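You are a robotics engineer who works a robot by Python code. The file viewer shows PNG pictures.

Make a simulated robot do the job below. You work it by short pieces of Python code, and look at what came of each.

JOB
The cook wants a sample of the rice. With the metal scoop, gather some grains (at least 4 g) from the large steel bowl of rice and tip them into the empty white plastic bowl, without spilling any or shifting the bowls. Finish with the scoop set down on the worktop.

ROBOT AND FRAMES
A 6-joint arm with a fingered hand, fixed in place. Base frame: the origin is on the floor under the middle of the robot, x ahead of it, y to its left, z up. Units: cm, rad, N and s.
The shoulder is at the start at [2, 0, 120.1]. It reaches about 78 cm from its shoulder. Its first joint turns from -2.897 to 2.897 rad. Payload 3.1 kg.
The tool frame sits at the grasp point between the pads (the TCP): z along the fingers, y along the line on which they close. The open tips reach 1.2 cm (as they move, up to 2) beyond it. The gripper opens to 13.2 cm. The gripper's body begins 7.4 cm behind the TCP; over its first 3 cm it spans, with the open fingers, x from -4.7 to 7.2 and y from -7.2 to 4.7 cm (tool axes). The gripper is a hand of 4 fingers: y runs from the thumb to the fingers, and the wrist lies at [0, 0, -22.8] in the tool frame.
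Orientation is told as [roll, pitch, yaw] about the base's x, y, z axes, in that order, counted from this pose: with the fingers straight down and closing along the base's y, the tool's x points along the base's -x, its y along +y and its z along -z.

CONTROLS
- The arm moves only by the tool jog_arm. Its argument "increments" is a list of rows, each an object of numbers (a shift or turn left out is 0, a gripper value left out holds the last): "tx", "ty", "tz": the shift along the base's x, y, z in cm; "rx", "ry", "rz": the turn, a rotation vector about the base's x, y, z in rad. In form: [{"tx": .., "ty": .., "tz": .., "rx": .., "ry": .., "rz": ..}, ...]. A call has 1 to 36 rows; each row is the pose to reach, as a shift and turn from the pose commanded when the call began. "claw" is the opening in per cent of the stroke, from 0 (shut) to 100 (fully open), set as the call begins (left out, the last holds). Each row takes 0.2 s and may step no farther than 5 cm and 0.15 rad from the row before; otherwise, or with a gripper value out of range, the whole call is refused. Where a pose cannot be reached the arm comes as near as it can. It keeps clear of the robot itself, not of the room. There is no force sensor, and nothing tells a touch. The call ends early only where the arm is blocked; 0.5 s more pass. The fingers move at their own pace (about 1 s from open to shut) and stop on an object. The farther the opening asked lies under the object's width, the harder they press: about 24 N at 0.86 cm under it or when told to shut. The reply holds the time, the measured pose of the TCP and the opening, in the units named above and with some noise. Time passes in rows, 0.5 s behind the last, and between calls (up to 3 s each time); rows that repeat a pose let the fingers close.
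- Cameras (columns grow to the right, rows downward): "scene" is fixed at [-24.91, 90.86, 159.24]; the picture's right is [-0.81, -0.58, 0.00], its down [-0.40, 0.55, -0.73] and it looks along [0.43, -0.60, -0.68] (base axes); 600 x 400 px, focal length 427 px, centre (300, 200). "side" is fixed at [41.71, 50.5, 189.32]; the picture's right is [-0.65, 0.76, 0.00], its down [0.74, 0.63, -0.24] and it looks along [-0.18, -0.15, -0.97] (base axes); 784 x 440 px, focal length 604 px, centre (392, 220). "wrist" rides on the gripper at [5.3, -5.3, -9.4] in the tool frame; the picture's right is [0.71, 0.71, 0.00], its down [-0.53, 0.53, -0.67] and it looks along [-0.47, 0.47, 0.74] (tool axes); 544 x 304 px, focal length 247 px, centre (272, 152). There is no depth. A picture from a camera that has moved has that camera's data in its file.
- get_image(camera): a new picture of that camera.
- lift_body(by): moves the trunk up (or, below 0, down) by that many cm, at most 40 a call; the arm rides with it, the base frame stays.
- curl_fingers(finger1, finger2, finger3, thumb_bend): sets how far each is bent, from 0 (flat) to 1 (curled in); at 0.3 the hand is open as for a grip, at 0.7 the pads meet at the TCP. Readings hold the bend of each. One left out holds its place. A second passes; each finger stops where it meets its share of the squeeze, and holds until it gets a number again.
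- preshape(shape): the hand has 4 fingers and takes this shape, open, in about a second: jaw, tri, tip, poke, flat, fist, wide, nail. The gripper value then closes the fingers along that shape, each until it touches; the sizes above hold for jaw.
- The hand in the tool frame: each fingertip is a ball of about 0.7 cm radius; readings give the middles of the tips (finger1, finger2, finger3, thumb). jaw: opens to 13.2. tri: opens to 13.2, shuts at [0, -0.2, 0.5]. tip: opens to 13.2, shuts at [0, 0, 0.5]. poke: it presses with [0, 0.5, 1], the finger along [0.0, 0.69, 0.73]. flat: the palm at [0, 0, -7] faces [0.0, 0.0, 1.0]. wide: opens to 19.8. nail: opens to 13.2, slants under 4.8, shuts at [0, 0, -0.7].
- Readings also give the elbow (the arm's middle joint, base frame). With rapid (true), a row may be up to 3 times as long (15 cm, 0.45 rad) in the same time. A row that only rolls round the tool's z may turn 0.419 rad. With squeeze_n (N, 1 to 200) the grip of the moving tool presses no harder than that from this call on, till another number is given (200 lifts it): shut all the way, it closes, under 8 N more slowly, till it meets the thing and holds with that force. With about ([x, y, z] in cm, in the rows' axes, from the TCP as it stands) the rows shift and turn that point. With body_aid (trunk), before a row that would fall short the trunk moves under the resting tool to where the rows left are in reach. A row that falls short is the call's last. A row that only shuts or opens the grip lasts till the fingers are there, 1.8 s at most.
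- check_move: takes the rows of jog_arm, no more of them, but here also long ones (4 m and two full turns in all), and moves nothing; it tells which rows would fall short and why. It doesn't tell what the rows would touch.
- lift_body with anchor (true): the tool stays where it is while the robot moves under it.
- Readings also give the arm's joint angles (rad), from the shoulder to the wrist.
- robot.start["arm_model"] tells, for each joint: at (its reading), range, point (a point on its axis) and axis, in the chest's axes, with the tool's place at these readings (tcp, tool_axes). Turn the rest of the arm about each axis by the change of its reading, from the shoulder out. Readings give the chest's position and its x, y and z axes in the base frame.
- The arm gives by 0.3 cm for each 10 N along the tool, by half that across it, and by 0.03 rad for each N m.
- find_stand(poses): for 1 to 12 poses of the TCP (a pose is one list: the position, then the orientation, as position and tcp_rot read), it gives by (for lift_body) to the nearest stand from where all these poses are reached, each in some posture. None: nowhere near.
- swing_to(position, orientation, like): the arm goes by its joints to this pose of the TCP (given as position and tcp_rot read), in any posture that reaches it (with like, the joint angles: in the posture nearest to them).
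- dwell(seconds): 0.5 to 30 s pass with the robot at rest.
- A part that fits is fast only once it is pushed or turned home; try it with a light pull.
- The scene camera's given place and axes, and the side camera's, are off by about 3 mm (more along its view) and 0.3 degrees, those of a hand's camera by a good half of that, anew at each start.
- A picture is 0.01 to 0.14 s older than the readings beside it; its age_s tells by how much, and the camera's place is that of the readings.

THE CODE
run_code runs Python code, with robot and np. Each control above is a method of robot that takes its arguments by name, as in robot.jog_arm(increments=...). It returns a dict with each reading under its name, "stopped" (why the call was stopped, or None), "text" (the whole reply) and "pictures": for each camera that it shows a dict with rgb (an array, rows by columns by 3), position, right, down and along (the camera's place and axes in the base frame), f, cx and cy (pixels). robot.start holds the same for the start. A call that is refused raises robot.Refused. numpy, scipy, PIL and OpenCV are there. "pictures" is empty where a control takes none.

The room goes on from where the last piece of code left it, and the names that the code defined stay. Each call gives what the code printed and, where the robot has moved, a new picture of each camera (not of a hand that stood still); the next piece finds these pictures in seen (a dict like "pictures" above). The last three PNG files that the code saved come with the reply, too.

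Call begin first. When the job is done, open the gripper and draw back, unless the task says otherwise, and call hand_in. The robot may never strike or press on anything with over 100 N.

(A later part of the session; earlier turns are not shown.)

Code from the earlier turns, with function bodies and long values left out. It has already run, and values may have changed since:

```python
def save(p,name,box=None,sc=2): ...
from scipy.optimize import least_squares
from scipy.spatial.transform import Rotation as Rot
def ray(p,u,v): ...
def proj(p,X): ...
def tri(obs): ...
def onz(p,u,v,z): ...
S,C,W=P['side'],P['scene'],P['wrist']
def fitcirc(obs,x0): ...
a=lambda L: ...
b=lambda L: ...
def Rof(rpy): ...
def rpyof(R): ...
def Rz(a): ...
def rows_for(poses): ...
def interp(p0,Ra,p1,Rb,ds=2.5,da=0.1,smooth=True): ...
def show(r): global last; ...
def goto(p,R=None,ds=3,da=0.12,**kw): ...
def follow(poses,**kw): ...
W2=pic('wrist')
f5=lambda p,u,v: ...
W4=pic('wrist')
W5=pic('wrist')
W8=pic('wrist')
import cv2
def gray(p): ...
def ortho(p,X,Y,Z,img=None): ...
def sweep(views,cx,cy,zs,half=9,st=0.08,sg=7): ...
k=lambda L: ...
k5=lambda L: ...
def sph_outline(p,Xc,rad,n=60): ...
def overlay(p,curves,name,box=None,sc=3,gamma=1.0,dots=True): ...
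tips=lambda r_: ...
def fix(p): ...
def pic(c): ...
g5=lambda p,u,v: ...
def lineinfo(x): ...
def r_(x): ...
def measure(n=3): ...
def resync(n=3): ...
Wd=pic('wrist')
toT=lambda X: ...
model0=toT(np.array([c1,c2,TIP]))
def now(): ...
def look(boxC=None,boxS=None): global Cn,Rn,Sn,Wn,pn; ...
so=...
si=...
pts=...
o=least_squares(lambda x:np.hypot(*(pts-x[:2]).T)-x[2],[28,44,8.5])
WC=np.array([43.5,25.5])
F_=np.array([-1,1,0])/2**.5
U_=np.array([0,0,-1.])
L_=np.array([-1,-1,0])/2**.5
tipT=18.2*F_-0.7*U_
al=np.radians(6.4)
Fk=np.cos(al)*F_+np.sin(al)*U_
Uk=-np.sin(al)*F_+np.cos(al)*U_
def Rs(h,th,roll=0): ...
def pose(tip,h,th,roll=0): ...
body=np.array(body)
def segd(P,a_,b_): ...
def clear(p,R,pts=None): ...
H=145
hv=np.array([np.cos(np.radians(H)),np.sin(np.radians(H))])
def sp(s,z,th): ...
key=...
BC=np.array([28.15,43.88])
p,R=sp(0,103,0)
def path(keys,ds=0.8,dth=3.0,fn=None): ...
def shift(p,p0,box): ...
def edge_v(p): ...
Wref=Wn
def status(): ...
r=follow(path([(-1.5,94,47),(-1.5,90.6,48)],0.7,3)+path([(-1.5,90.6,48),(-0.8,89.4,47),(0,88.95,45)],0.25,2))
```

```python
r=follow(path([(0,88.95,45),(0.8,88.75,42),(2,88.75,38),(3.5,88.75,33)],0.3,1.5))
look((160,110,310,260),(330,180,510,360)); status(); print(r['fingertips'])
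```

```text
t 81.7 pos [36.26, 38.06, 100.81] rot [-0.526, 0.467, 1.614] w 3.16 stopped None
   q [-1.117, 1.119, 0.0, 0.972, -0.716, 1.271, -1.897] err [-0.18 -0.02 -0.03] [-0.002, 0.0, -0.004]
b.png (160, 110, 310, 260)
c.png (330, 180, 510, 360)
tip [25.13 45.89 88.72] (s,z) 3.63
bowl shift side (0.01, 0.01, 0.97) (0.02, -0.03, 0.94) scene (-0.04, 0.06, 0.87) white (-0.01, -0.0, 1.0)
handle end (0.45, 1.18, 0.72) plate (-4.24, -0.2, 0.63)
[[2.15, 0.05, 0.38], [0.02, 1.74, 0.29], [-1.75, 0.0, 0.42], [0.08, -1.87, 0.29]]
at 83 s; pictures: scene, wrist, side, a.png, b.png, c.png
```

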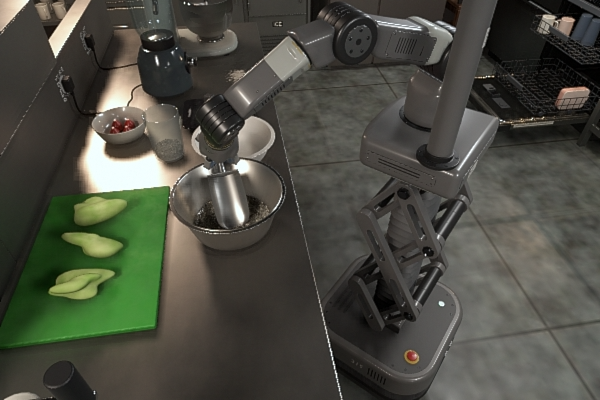

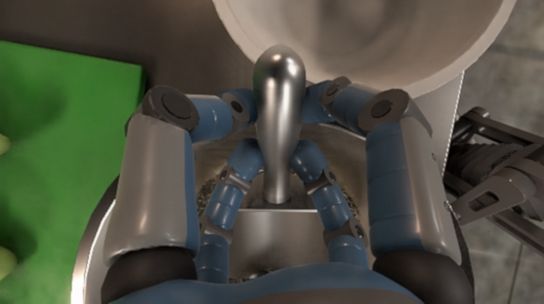

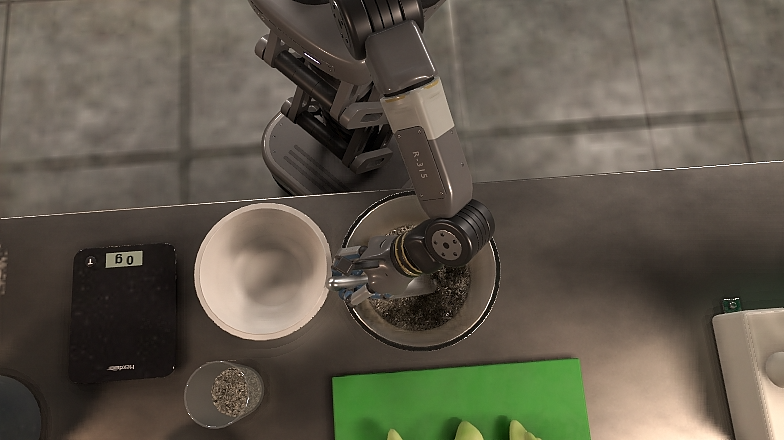

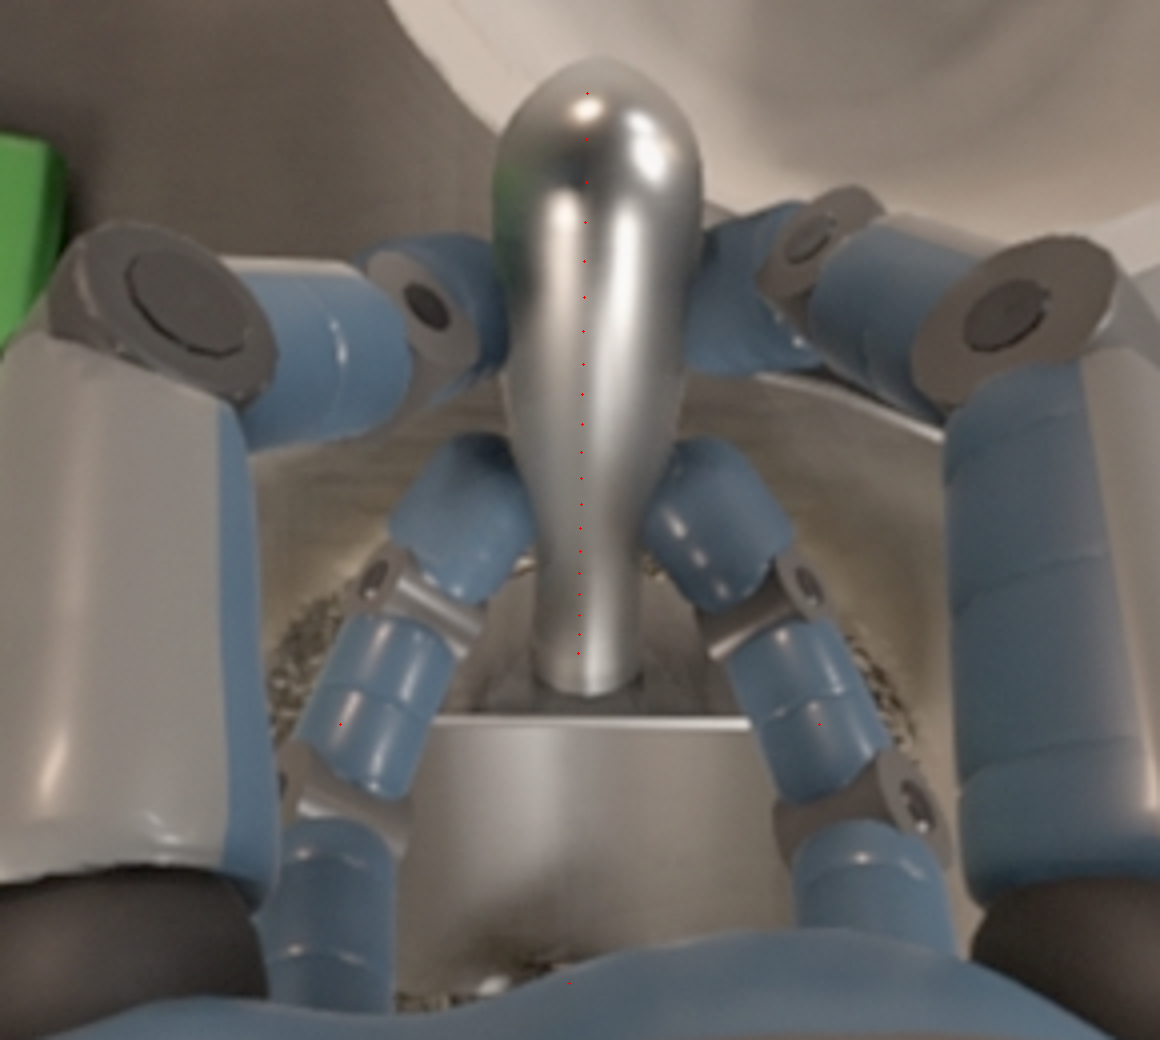

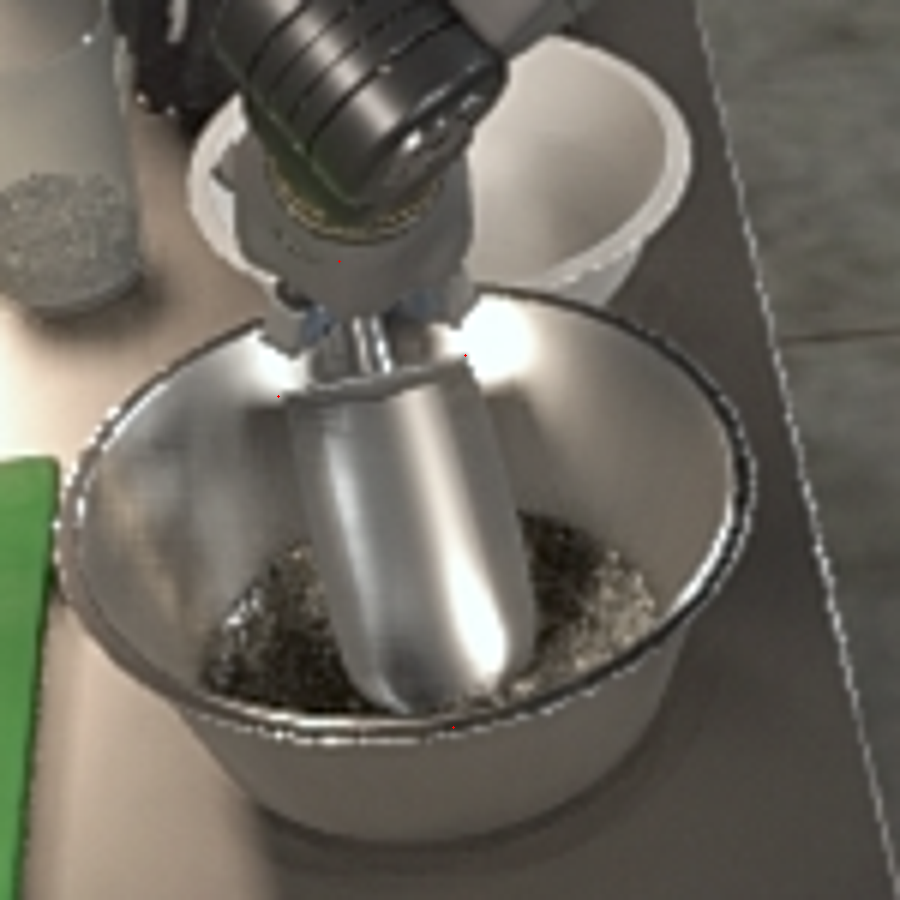

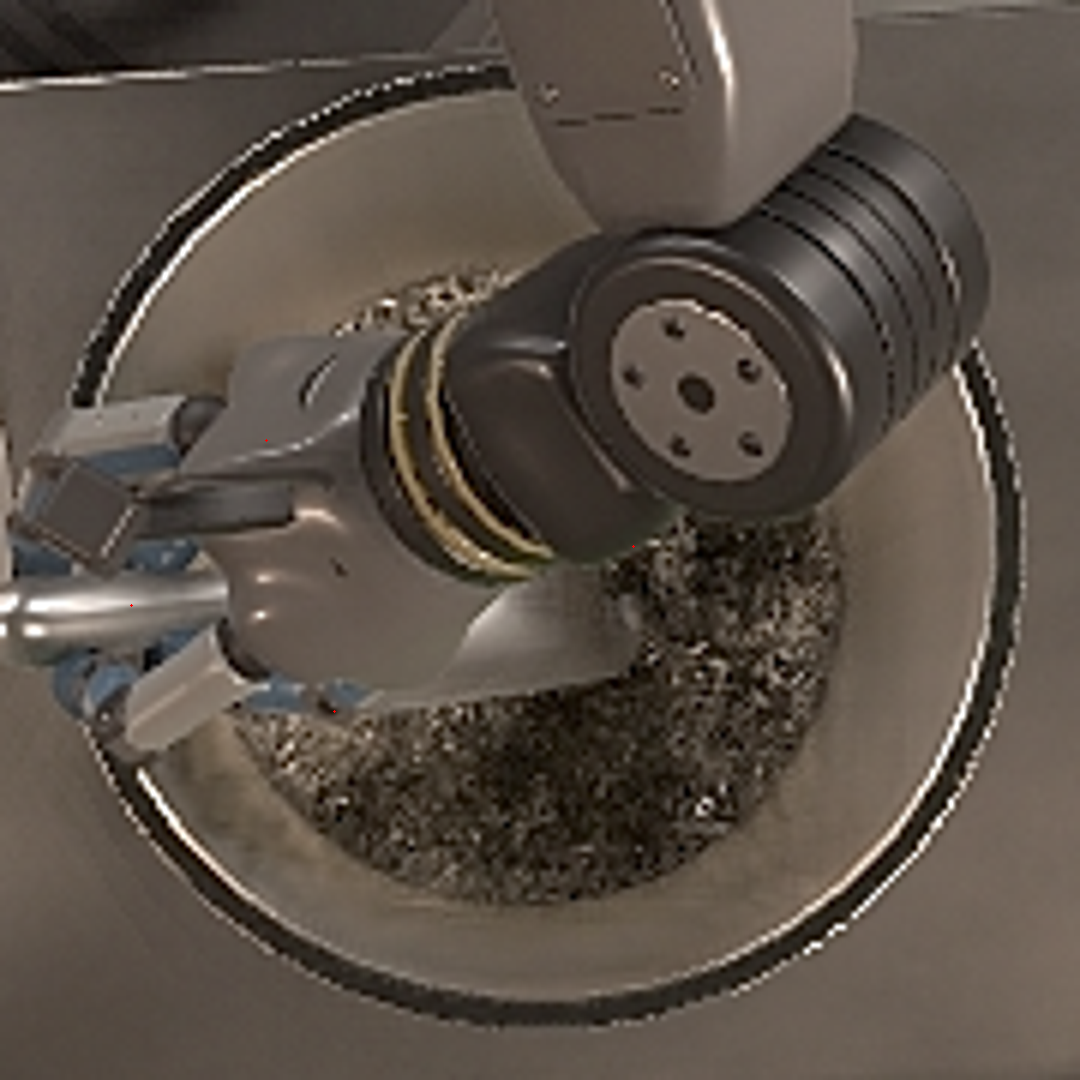

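```python
def plate_v(p):
    g=gray(p)[204:218,240:262].mean(1) ; g2=gray(p)[204:218,292:314].mean(1);o=[]
    for x in (g,g2):
        d=np.diff(x);i=d[:9].argmax();a_,b_,c_=d[i-1:i+2];o.append(round(float(204+i+0.5*(a_-c_)/(a_-2*b_+c_)),2))
    return o
print(plate_v(Wd),plate_v(Wref),plate_v(Wn))
r=follow(path([(3.5,88.75,33),(4.2,88.55,31),(5.8,88.55,28)],0.3,1.5))
look((160,110,310,260),(330,180,510,360)); status(); print(r['fingertips'],plate_v(Wn))
```

```text
[211.84, 210.9] [212.49, 208.91] [208.03, 208.61]
t 88.2 pos [35.32, 38.68, 99.37] rot [-0.452, 0.408, 1.644] w 3.1 stopped None
   q [-1.11, 1.121, 0.0, 0.981, -0.635, 1.218, -1.92] err [-0.06 -0.14 -0.04] [0.003, -0.001, -0.005]
b.png (160, 110, 310, 260)
c.png (330, 180, 510, 360)
tip [23.39 47.16 88.52] (s,z) 5.78
bowl shift side (0.01, 0.01, 0.97) (0.01, -0.03, 0.93) scene (-0.14, 0.07, 0.78) white (0.0, -0.01, 1.0)
handle end (np.int64(8), np.int64(-8), np.float32(0.30938798)) plate (-6.9, 0.99, 0.49)
[[2.15, 0.05, 0.38], [0.02, 1.74, 0.29], [-1.59, -0.03, 0.36], [0.08, -1.87, 0.29]] [208.93, 209.79]
at 89 s; pictures: scene, wrist, side, a.png, b.png, c.png
```

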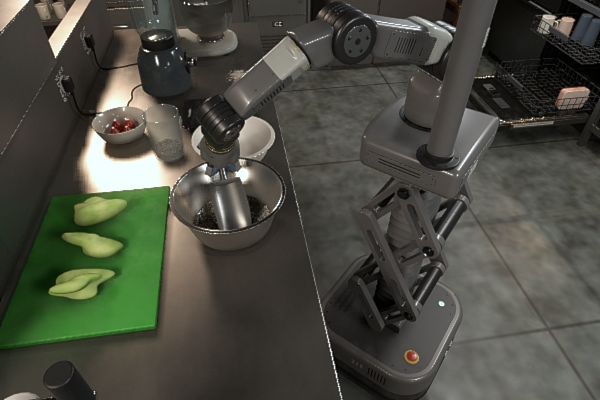

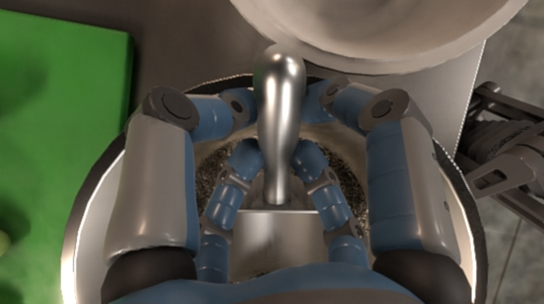

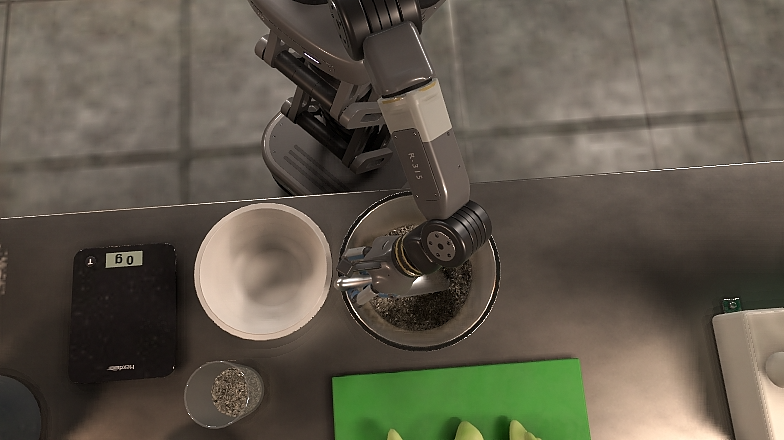

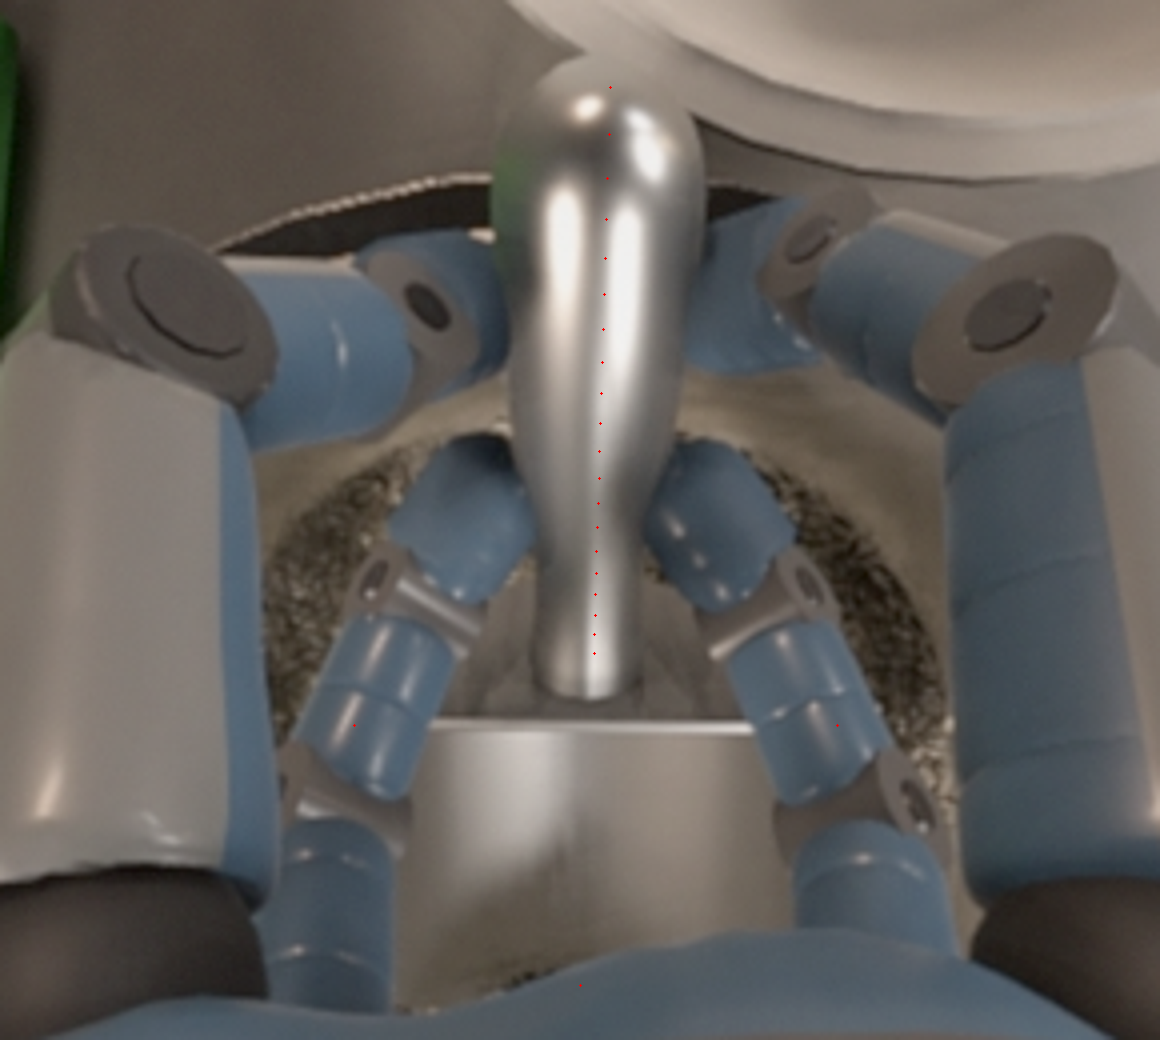

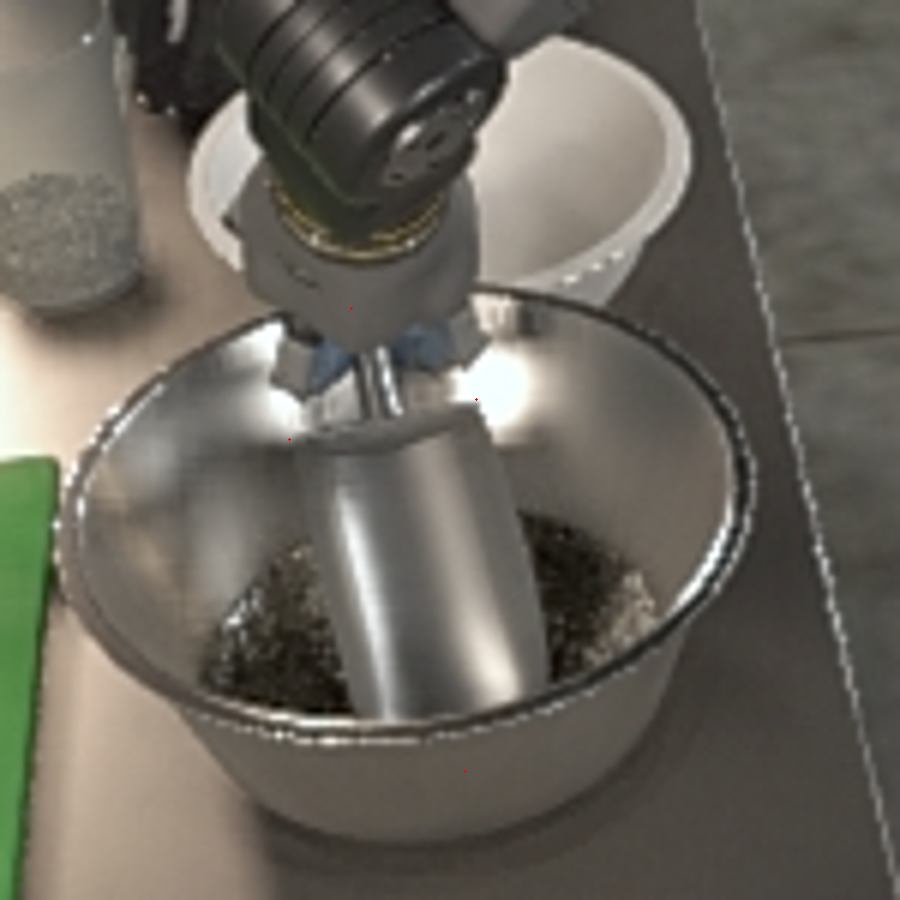

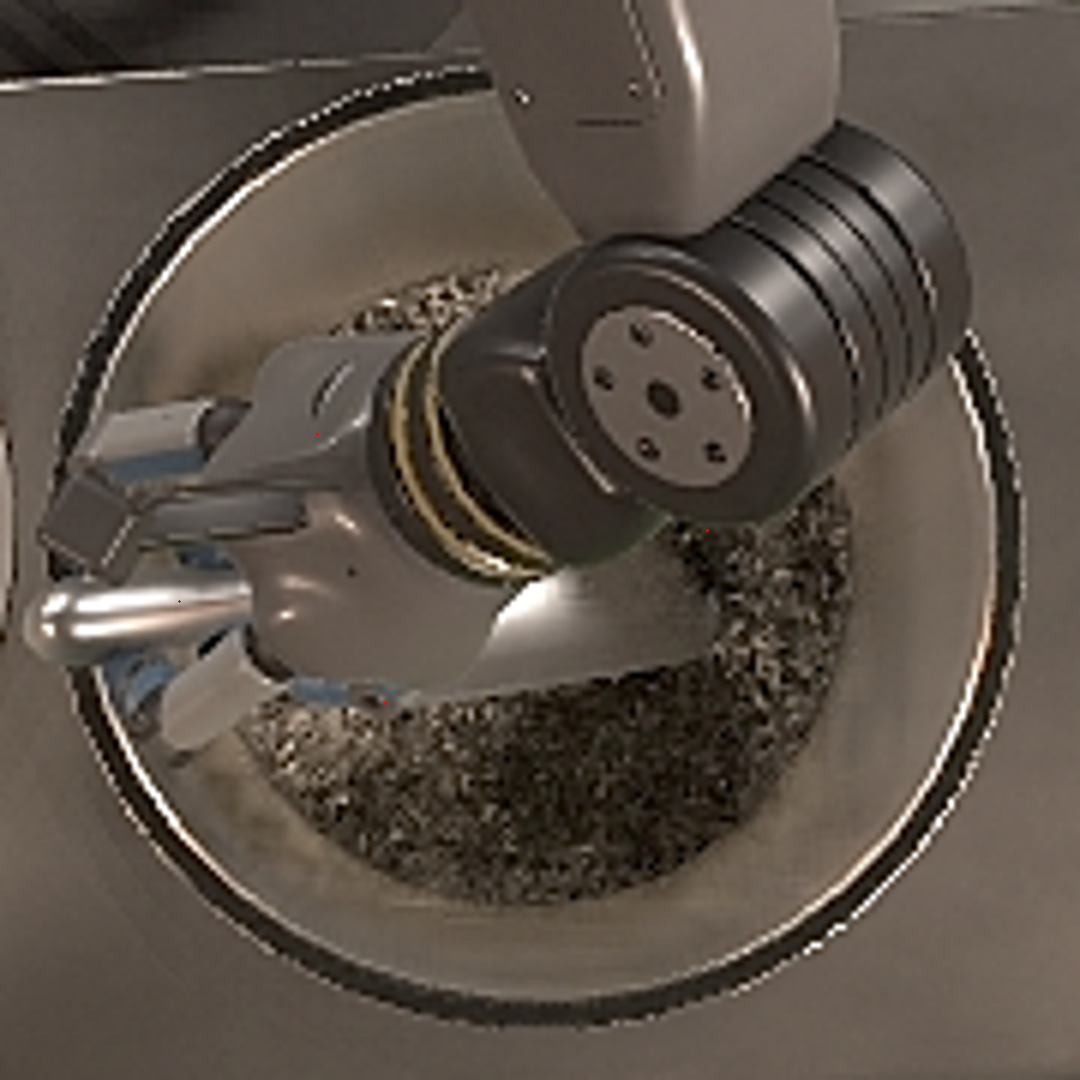

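```python
for x in [(7.1,88.65,26),(7.5,89.5,23),(8.0,90.8,19.5),(8.6,92.3,15.5),(9,94,10.5),(9,96,4.5),(8.7,99,-5)]:
    p,R=sp(*x);print(x,p,clear(p,R),clear(p,R,tipT[None])[0])
r=follow(path([(5.8,88.55,28),(7.1,88.65,26)],0.25,1.5))
look((160,110,310,260),(330,180,510,360)); status(); print(r['fingertips'],plate_v(Wn))
```

```text
(7.1, 88.65, 26) [34.61 39.35 98.99] (np.float64(1.26), np.float64(4.47)) 0.9
(7.5, 89.5, 23) [34.71 39.28 99.04] (np.float64(1.1), np.float64(4.29)) 0.83
(8.0, 90.8, 19.5) [34.76 39.25 99.38] (np.float64(1.21), np.float64(4.37)) 0.82
(8.6, 92.3, 15.5) [34.72 39.28 99.74] (np.float64(1.37), np.float64(4.47)) 0.8
(9, 94, 10.5) [34.88 39.17 99.96] (np.float64(1.28), np.float64(4.29)) 1.03
(9, 96, 4.5) [ 35.31  38.87 100.13] (np.float64(1.06), np.float64(3.9)) 1.74
(8.7, 99, -5) [ 35.91  38.44 100.14] (np.float64(0.6), np.float64(3.11)) 3.09
t 94.0 pos [34.72, 39.21, 98.87] rot [-0.423, 0.391, 1.655] w 3.12 stopped None
   q [-1.115, 1.127, 0.0, 0.97, -0.602, 1.215, -1.929] err [ 0.11 -0.14 -0.12] [-0.002, -0.001, -0.006]
b.png (160, 110, 310, 260)
c.png (330, 180, 510, 360)
tip [22.49 47.87 88.52] (s,z) 6.92
bowl shift side (0.02, 0.01, 0.97) (0.03, -0.04, 0.91) scene (-0.16, 0.07, 0.79) white (0.0, -0.01, 1.0)
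handle end (np.int64(8), np.int64(-8), np.float32(0.13543631)) plate (np.int64(-8), np.int64(1), np.float32(0.44939688))
[[2.15, 0.05, 0.38], [0.02, 1.74, 0.29], [-1.59, -0.03, 0.36], [0.0, -1.92, 0.32]] [209.14, 209.96]
at 95 s; pictures: scene, wrist, side, a.png, b.png, c.png
```

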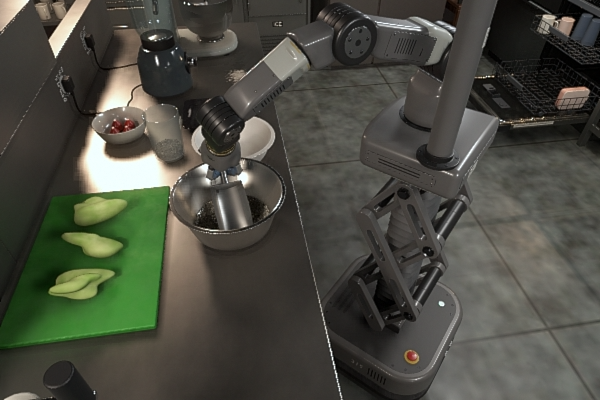

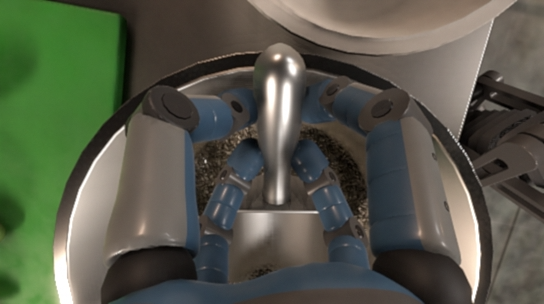

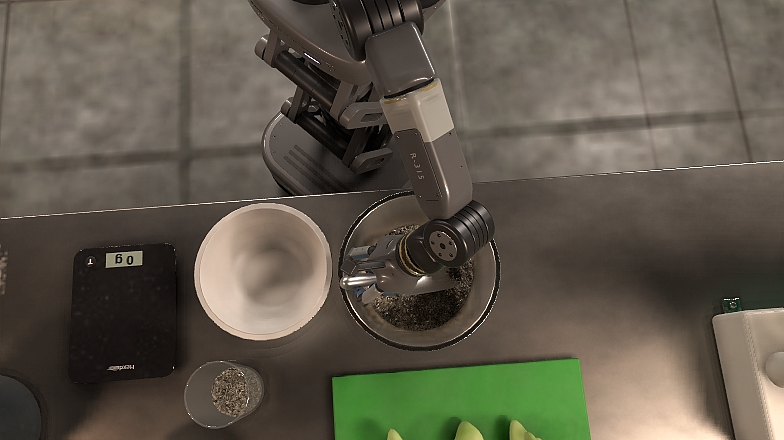

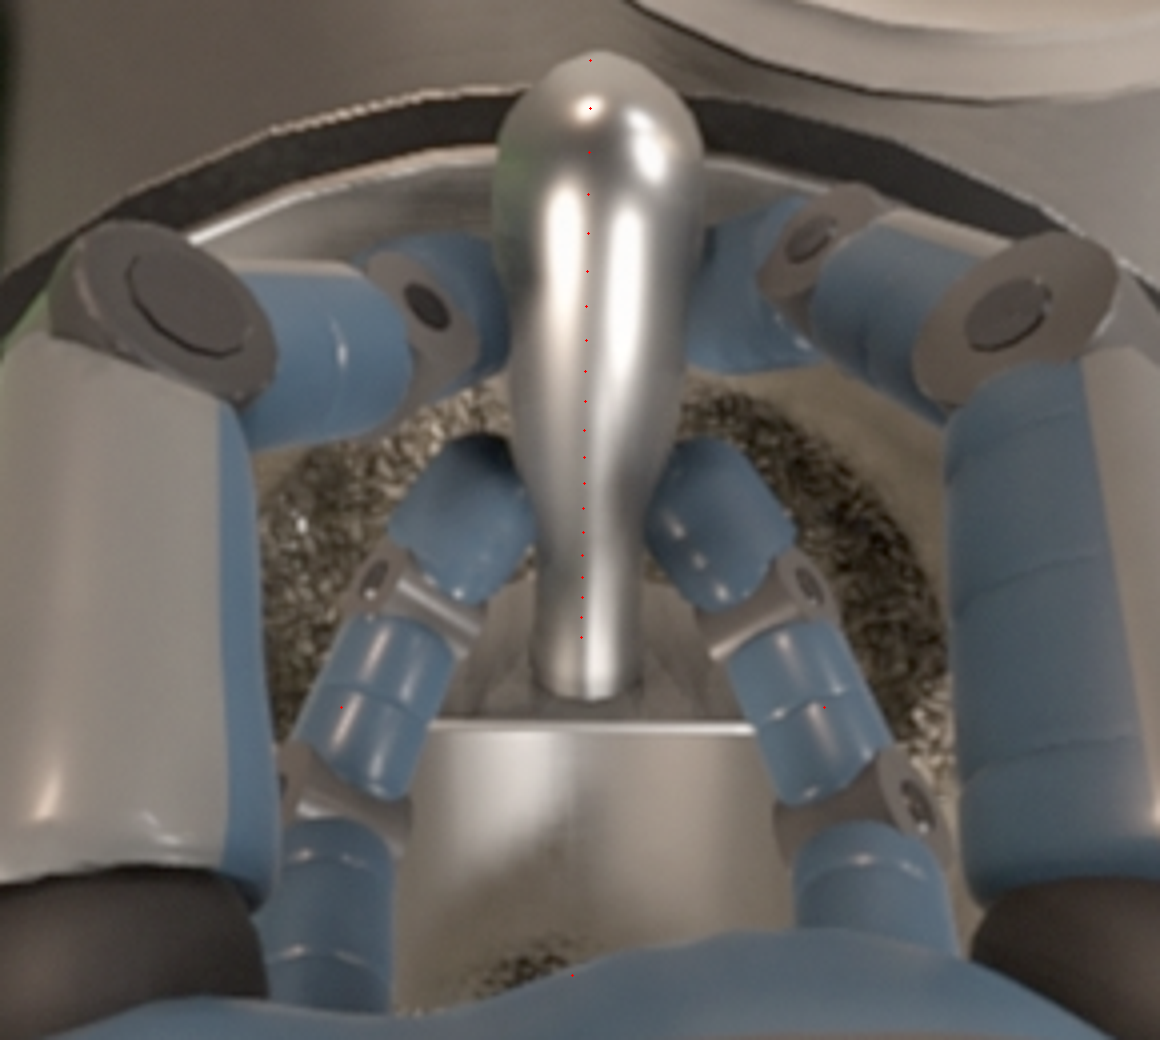

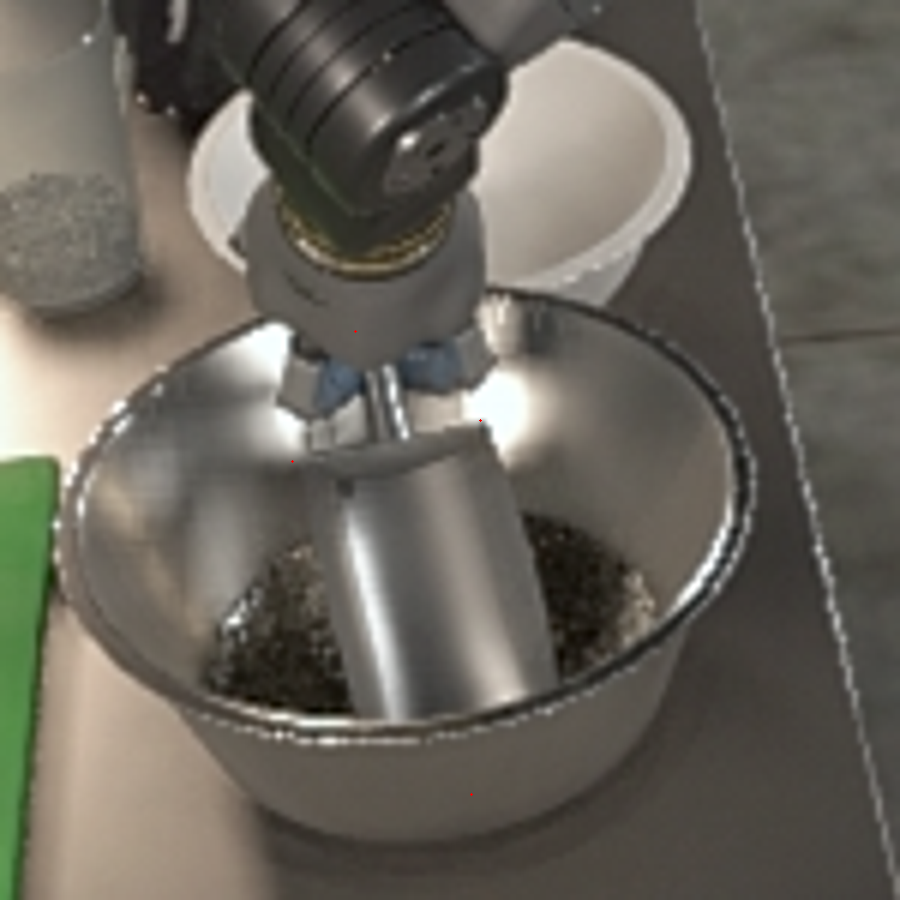

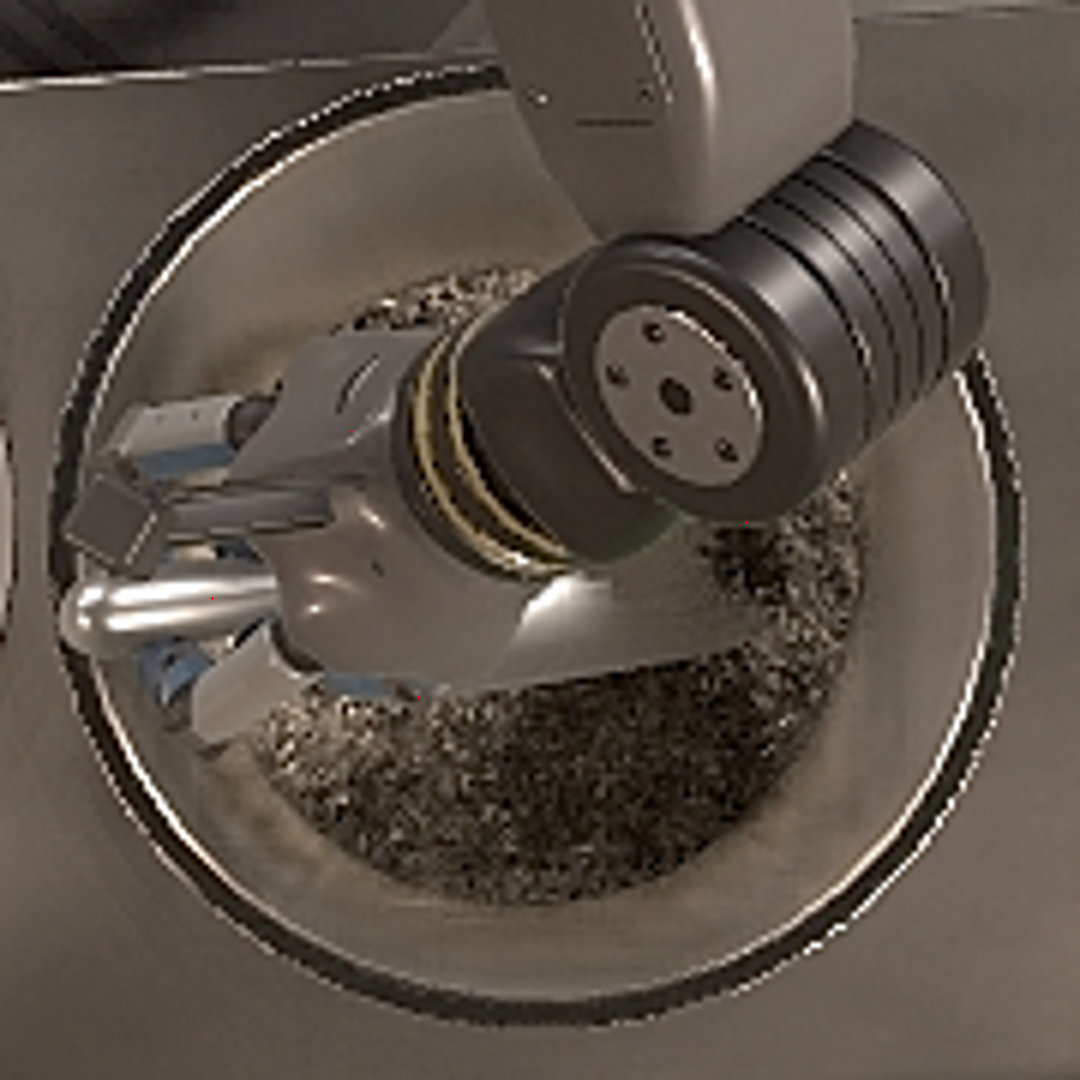

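```python
keys=[(7.1,88.65,26),(7.7,88.9,24.5),(8.1,89.6,22.3),(8.45,90.5,19.5)]
for x in keys:
    p,R=sp(*x);print(x,p,clear(p,R),clear(p,R,tipT[None])[0])
r=follow(path(keys,0.2,1.0))
look((160,110,310,260),(330,180,510,360)); status(); print(r['fingertips'],plate_v(Wn))
```

```text
(7.1, 88.65, 26) [34.61 39.35 98.99] (np.float64(1.26), np.float64(4.47)) 0.9
(7.7, 88.9, 24.5) [34.34 39.55 98.85] (np.float64(1.24), np.float64(4.44)) 0.43
(8.1, 89.6, 22.3) [34.32 39.56 98.95] (np.float64(1.22), np.float64(4.4)) 0.3
(8.45, 90.5, 19.5) [34.39 39.51 99.08] (np.float64(1.14), np.float64(4.3)) 0.3
t 101.5 pos [34.35, 39.22, 98.92] rot [-0.333, 0.312, 1.688] w 3.13 stopped None
   q [-1.077, 1.075, 0.0, 1.019, -0.494, 1.15, -2.005] err [-0.04 -0.29 -0.16] [0.002, -0.002, -0.004]
b.png (160, 110, 310, 260)
c.png (330, 180, 510, 360)
tip [21.35 48.67 90.38] (s,z) 8.32
bowl shift side (0.03, 0.01, 0.97) (0.05, -0.06, 0.89) scene (-0.2, 0.06, 0.76) white (0.0, -0.01, 1.0)
handle end (np.int64(4), np.int64(-8), np.float32(0.32604432)) plate (-7.11, -0.24, 0.33)
[[2.15, 0.05, 0.38], [0.02, 1.74, 0.29], [-1.59, -0.03, 0.36], [0.0, -1.92, 0.32]] [207.75, 208.45]
at 103 s; pictures: scene, wrist, side, a.png, b.png, c.png
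```

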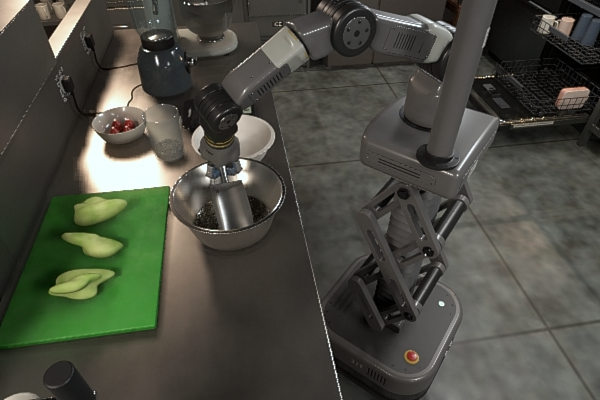

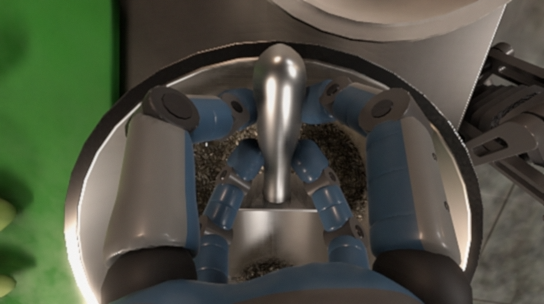

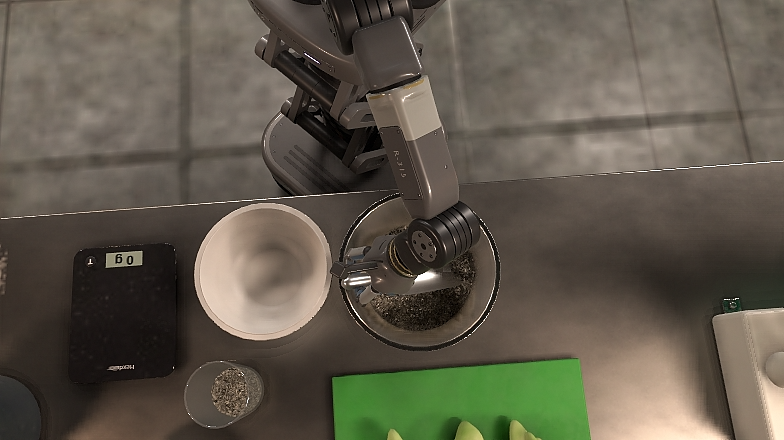

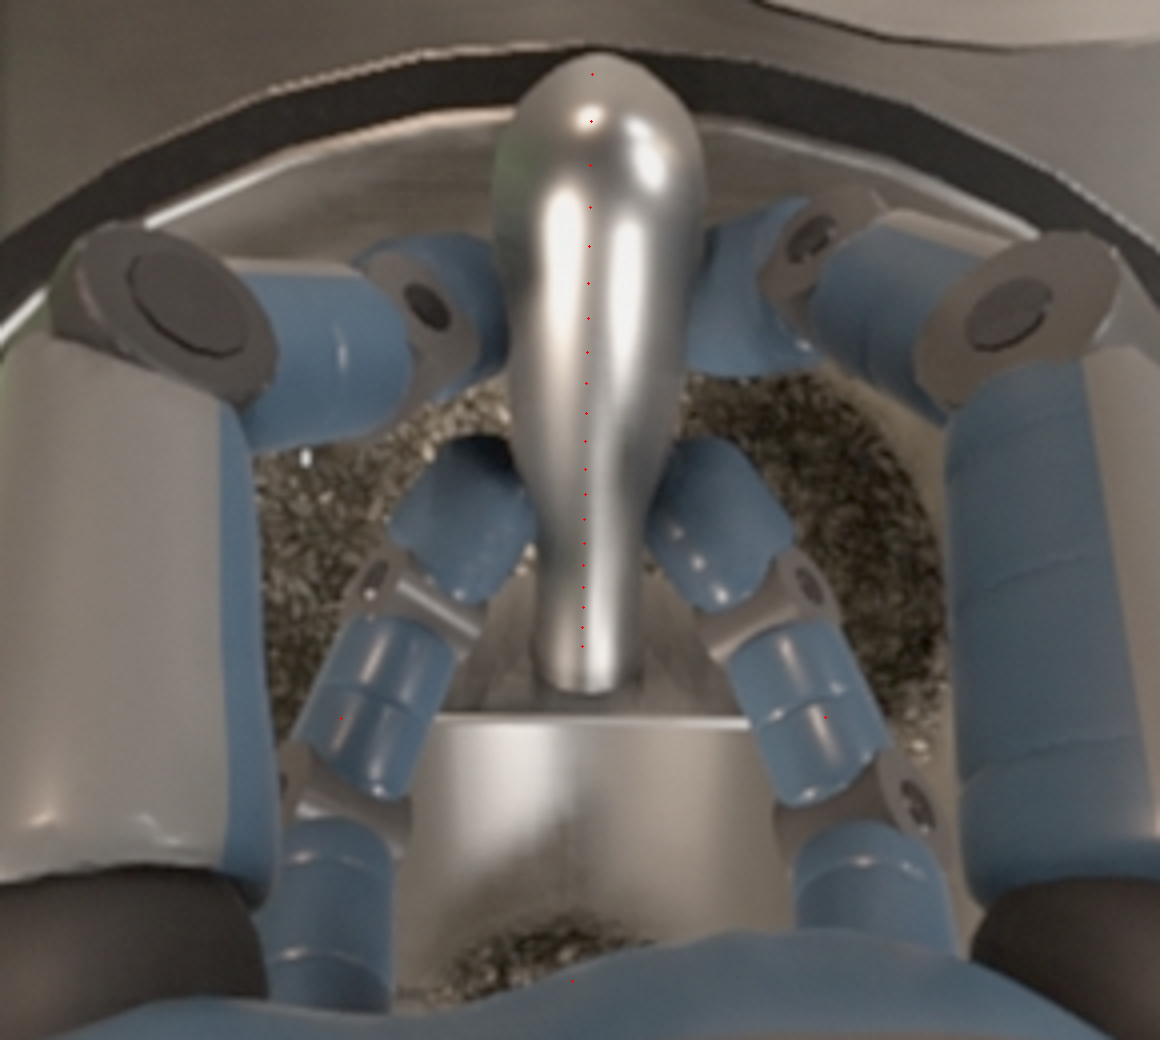

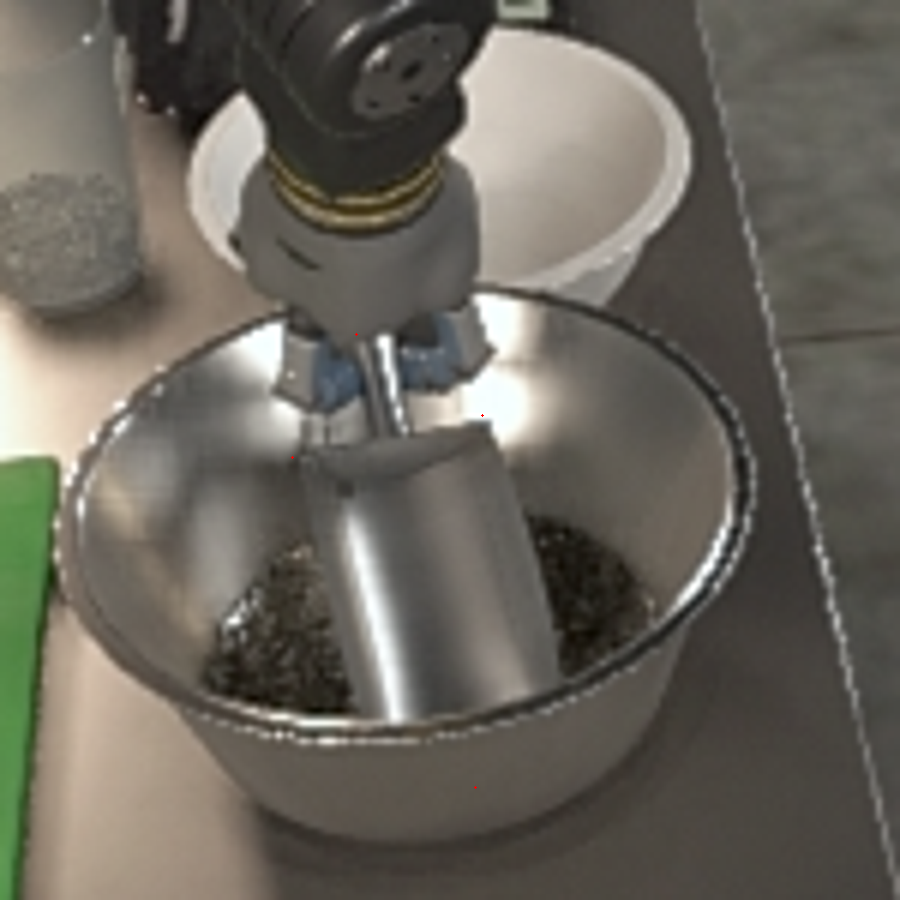

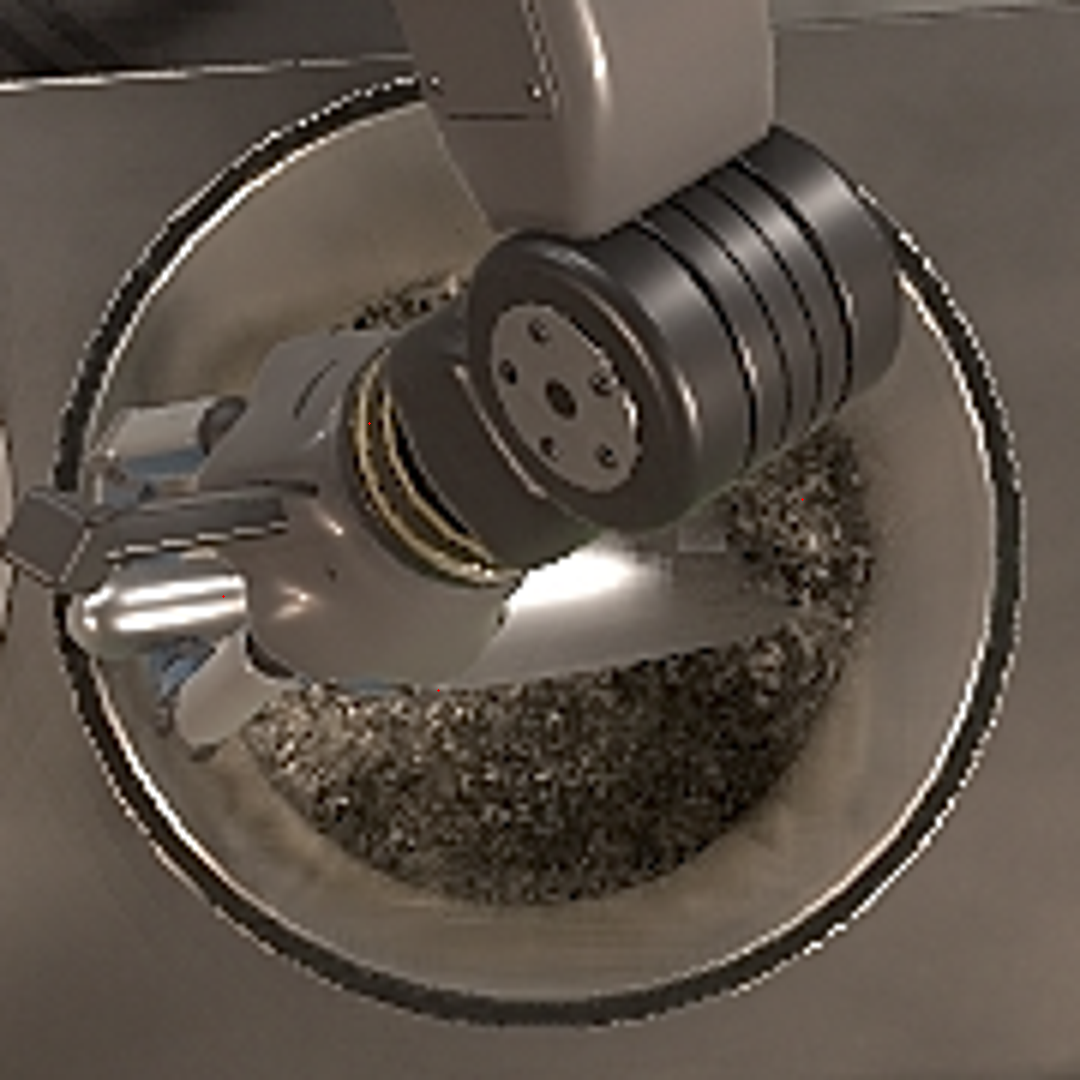

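```python
keys=[(8.45,90.5,19.5),(9.05,92,15),(9.6,93.5,10.2),(9.9,95,5.5),(9.8,97.5,-1.5),(9.0,101,-9),(7.5,104.5,-16)]
for x in keys:
    p,R=sp(*x);print(x,p,clear(p,R),clear(p,R,tipT[None])[0])
r=follow(path(keys,0.4,1.3))
look((160,110,310,260),(330,180,510,360)); status(); print(r['fingertips'],plate_v(Wn))
```

```text
(8.45, 90.5, 19.5) [34.39 39.51 99.08] (np.float64(1.14), np.float64(4.3)) 0.3
(9.05, 92, 15) [34.41 39.5  99.29] (np.float64(1.08), np.float64(4.17)) 0.27
(9.6, 93.5, 10.2) [34.41 39.5  99.37] (np.float64(0.88), np.float64(3.87)) 0.29
(9.9, 95, 5.5) [34.51 39.43 99.44] (np.float64(0.62), np.float64(3.54)) 0.55
(9.8, 97.5, -1.5) [34.93 39.13 99.75] (np.float64(0.44), np.float64(3.16)) 1.53
(9.0, 101, -9) [ 35.7   38.6  100.87] (np.float64(1.13), np.float64(3.54)) 3.97
(7.5, 104.5, -16) [ 36.8   37.82 102.16] (np.float64(2.18), np.float64(4.26)) 7.67
t 113.3 pos [36.37, 37.84, 101.57] rot [0.096, -0.092, 1.743] w 3.15 stopped None
   q [-0.773, 1.019, 0.0, 0.946, 0.141, 1.206, -2.595] err [-0.12 -0.2  -0.2 ] [-0.001, 0.003, 0.002]
t 114.5 pos [36.9, 37.67, 102.07] rot [0.119, -0.117, 1.739] w 3.15 stopped None
   q [-0.75, 1.033, 0.0, 0.908, 0.173, 1.239, -2.625] err [ 0.1  -0.15 -0.09] [-0.001, -0.0, 0.001]
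b.png (160, 110, 310, 260)
c.png (330, 180, 510, 360)
tip [ 22.08  48.04 104.41] (s,z) 7.36
bowl shift side (0.07, 0.04, 0.93) (0.03, -0.02, 0.93) scene (-0.03, 0.03, 0.94) white (0.01, -0.01, 1.0)
handle end (np.int64(8), np.int64(-8), np.float32(-0.104356036)) plate (np.int64(8), np.int64(1), np.float32(0.25237343))
[[2.15, 0.05, 0.38], [0.02, 1.74, 0.29], [-1.59, -0.03, 0.36], [0.0, -1.92, 0.32]] [208.86, 209.63]
at 116 s; pictures: scene, wrist, side, a.png, b.png, c.png
```

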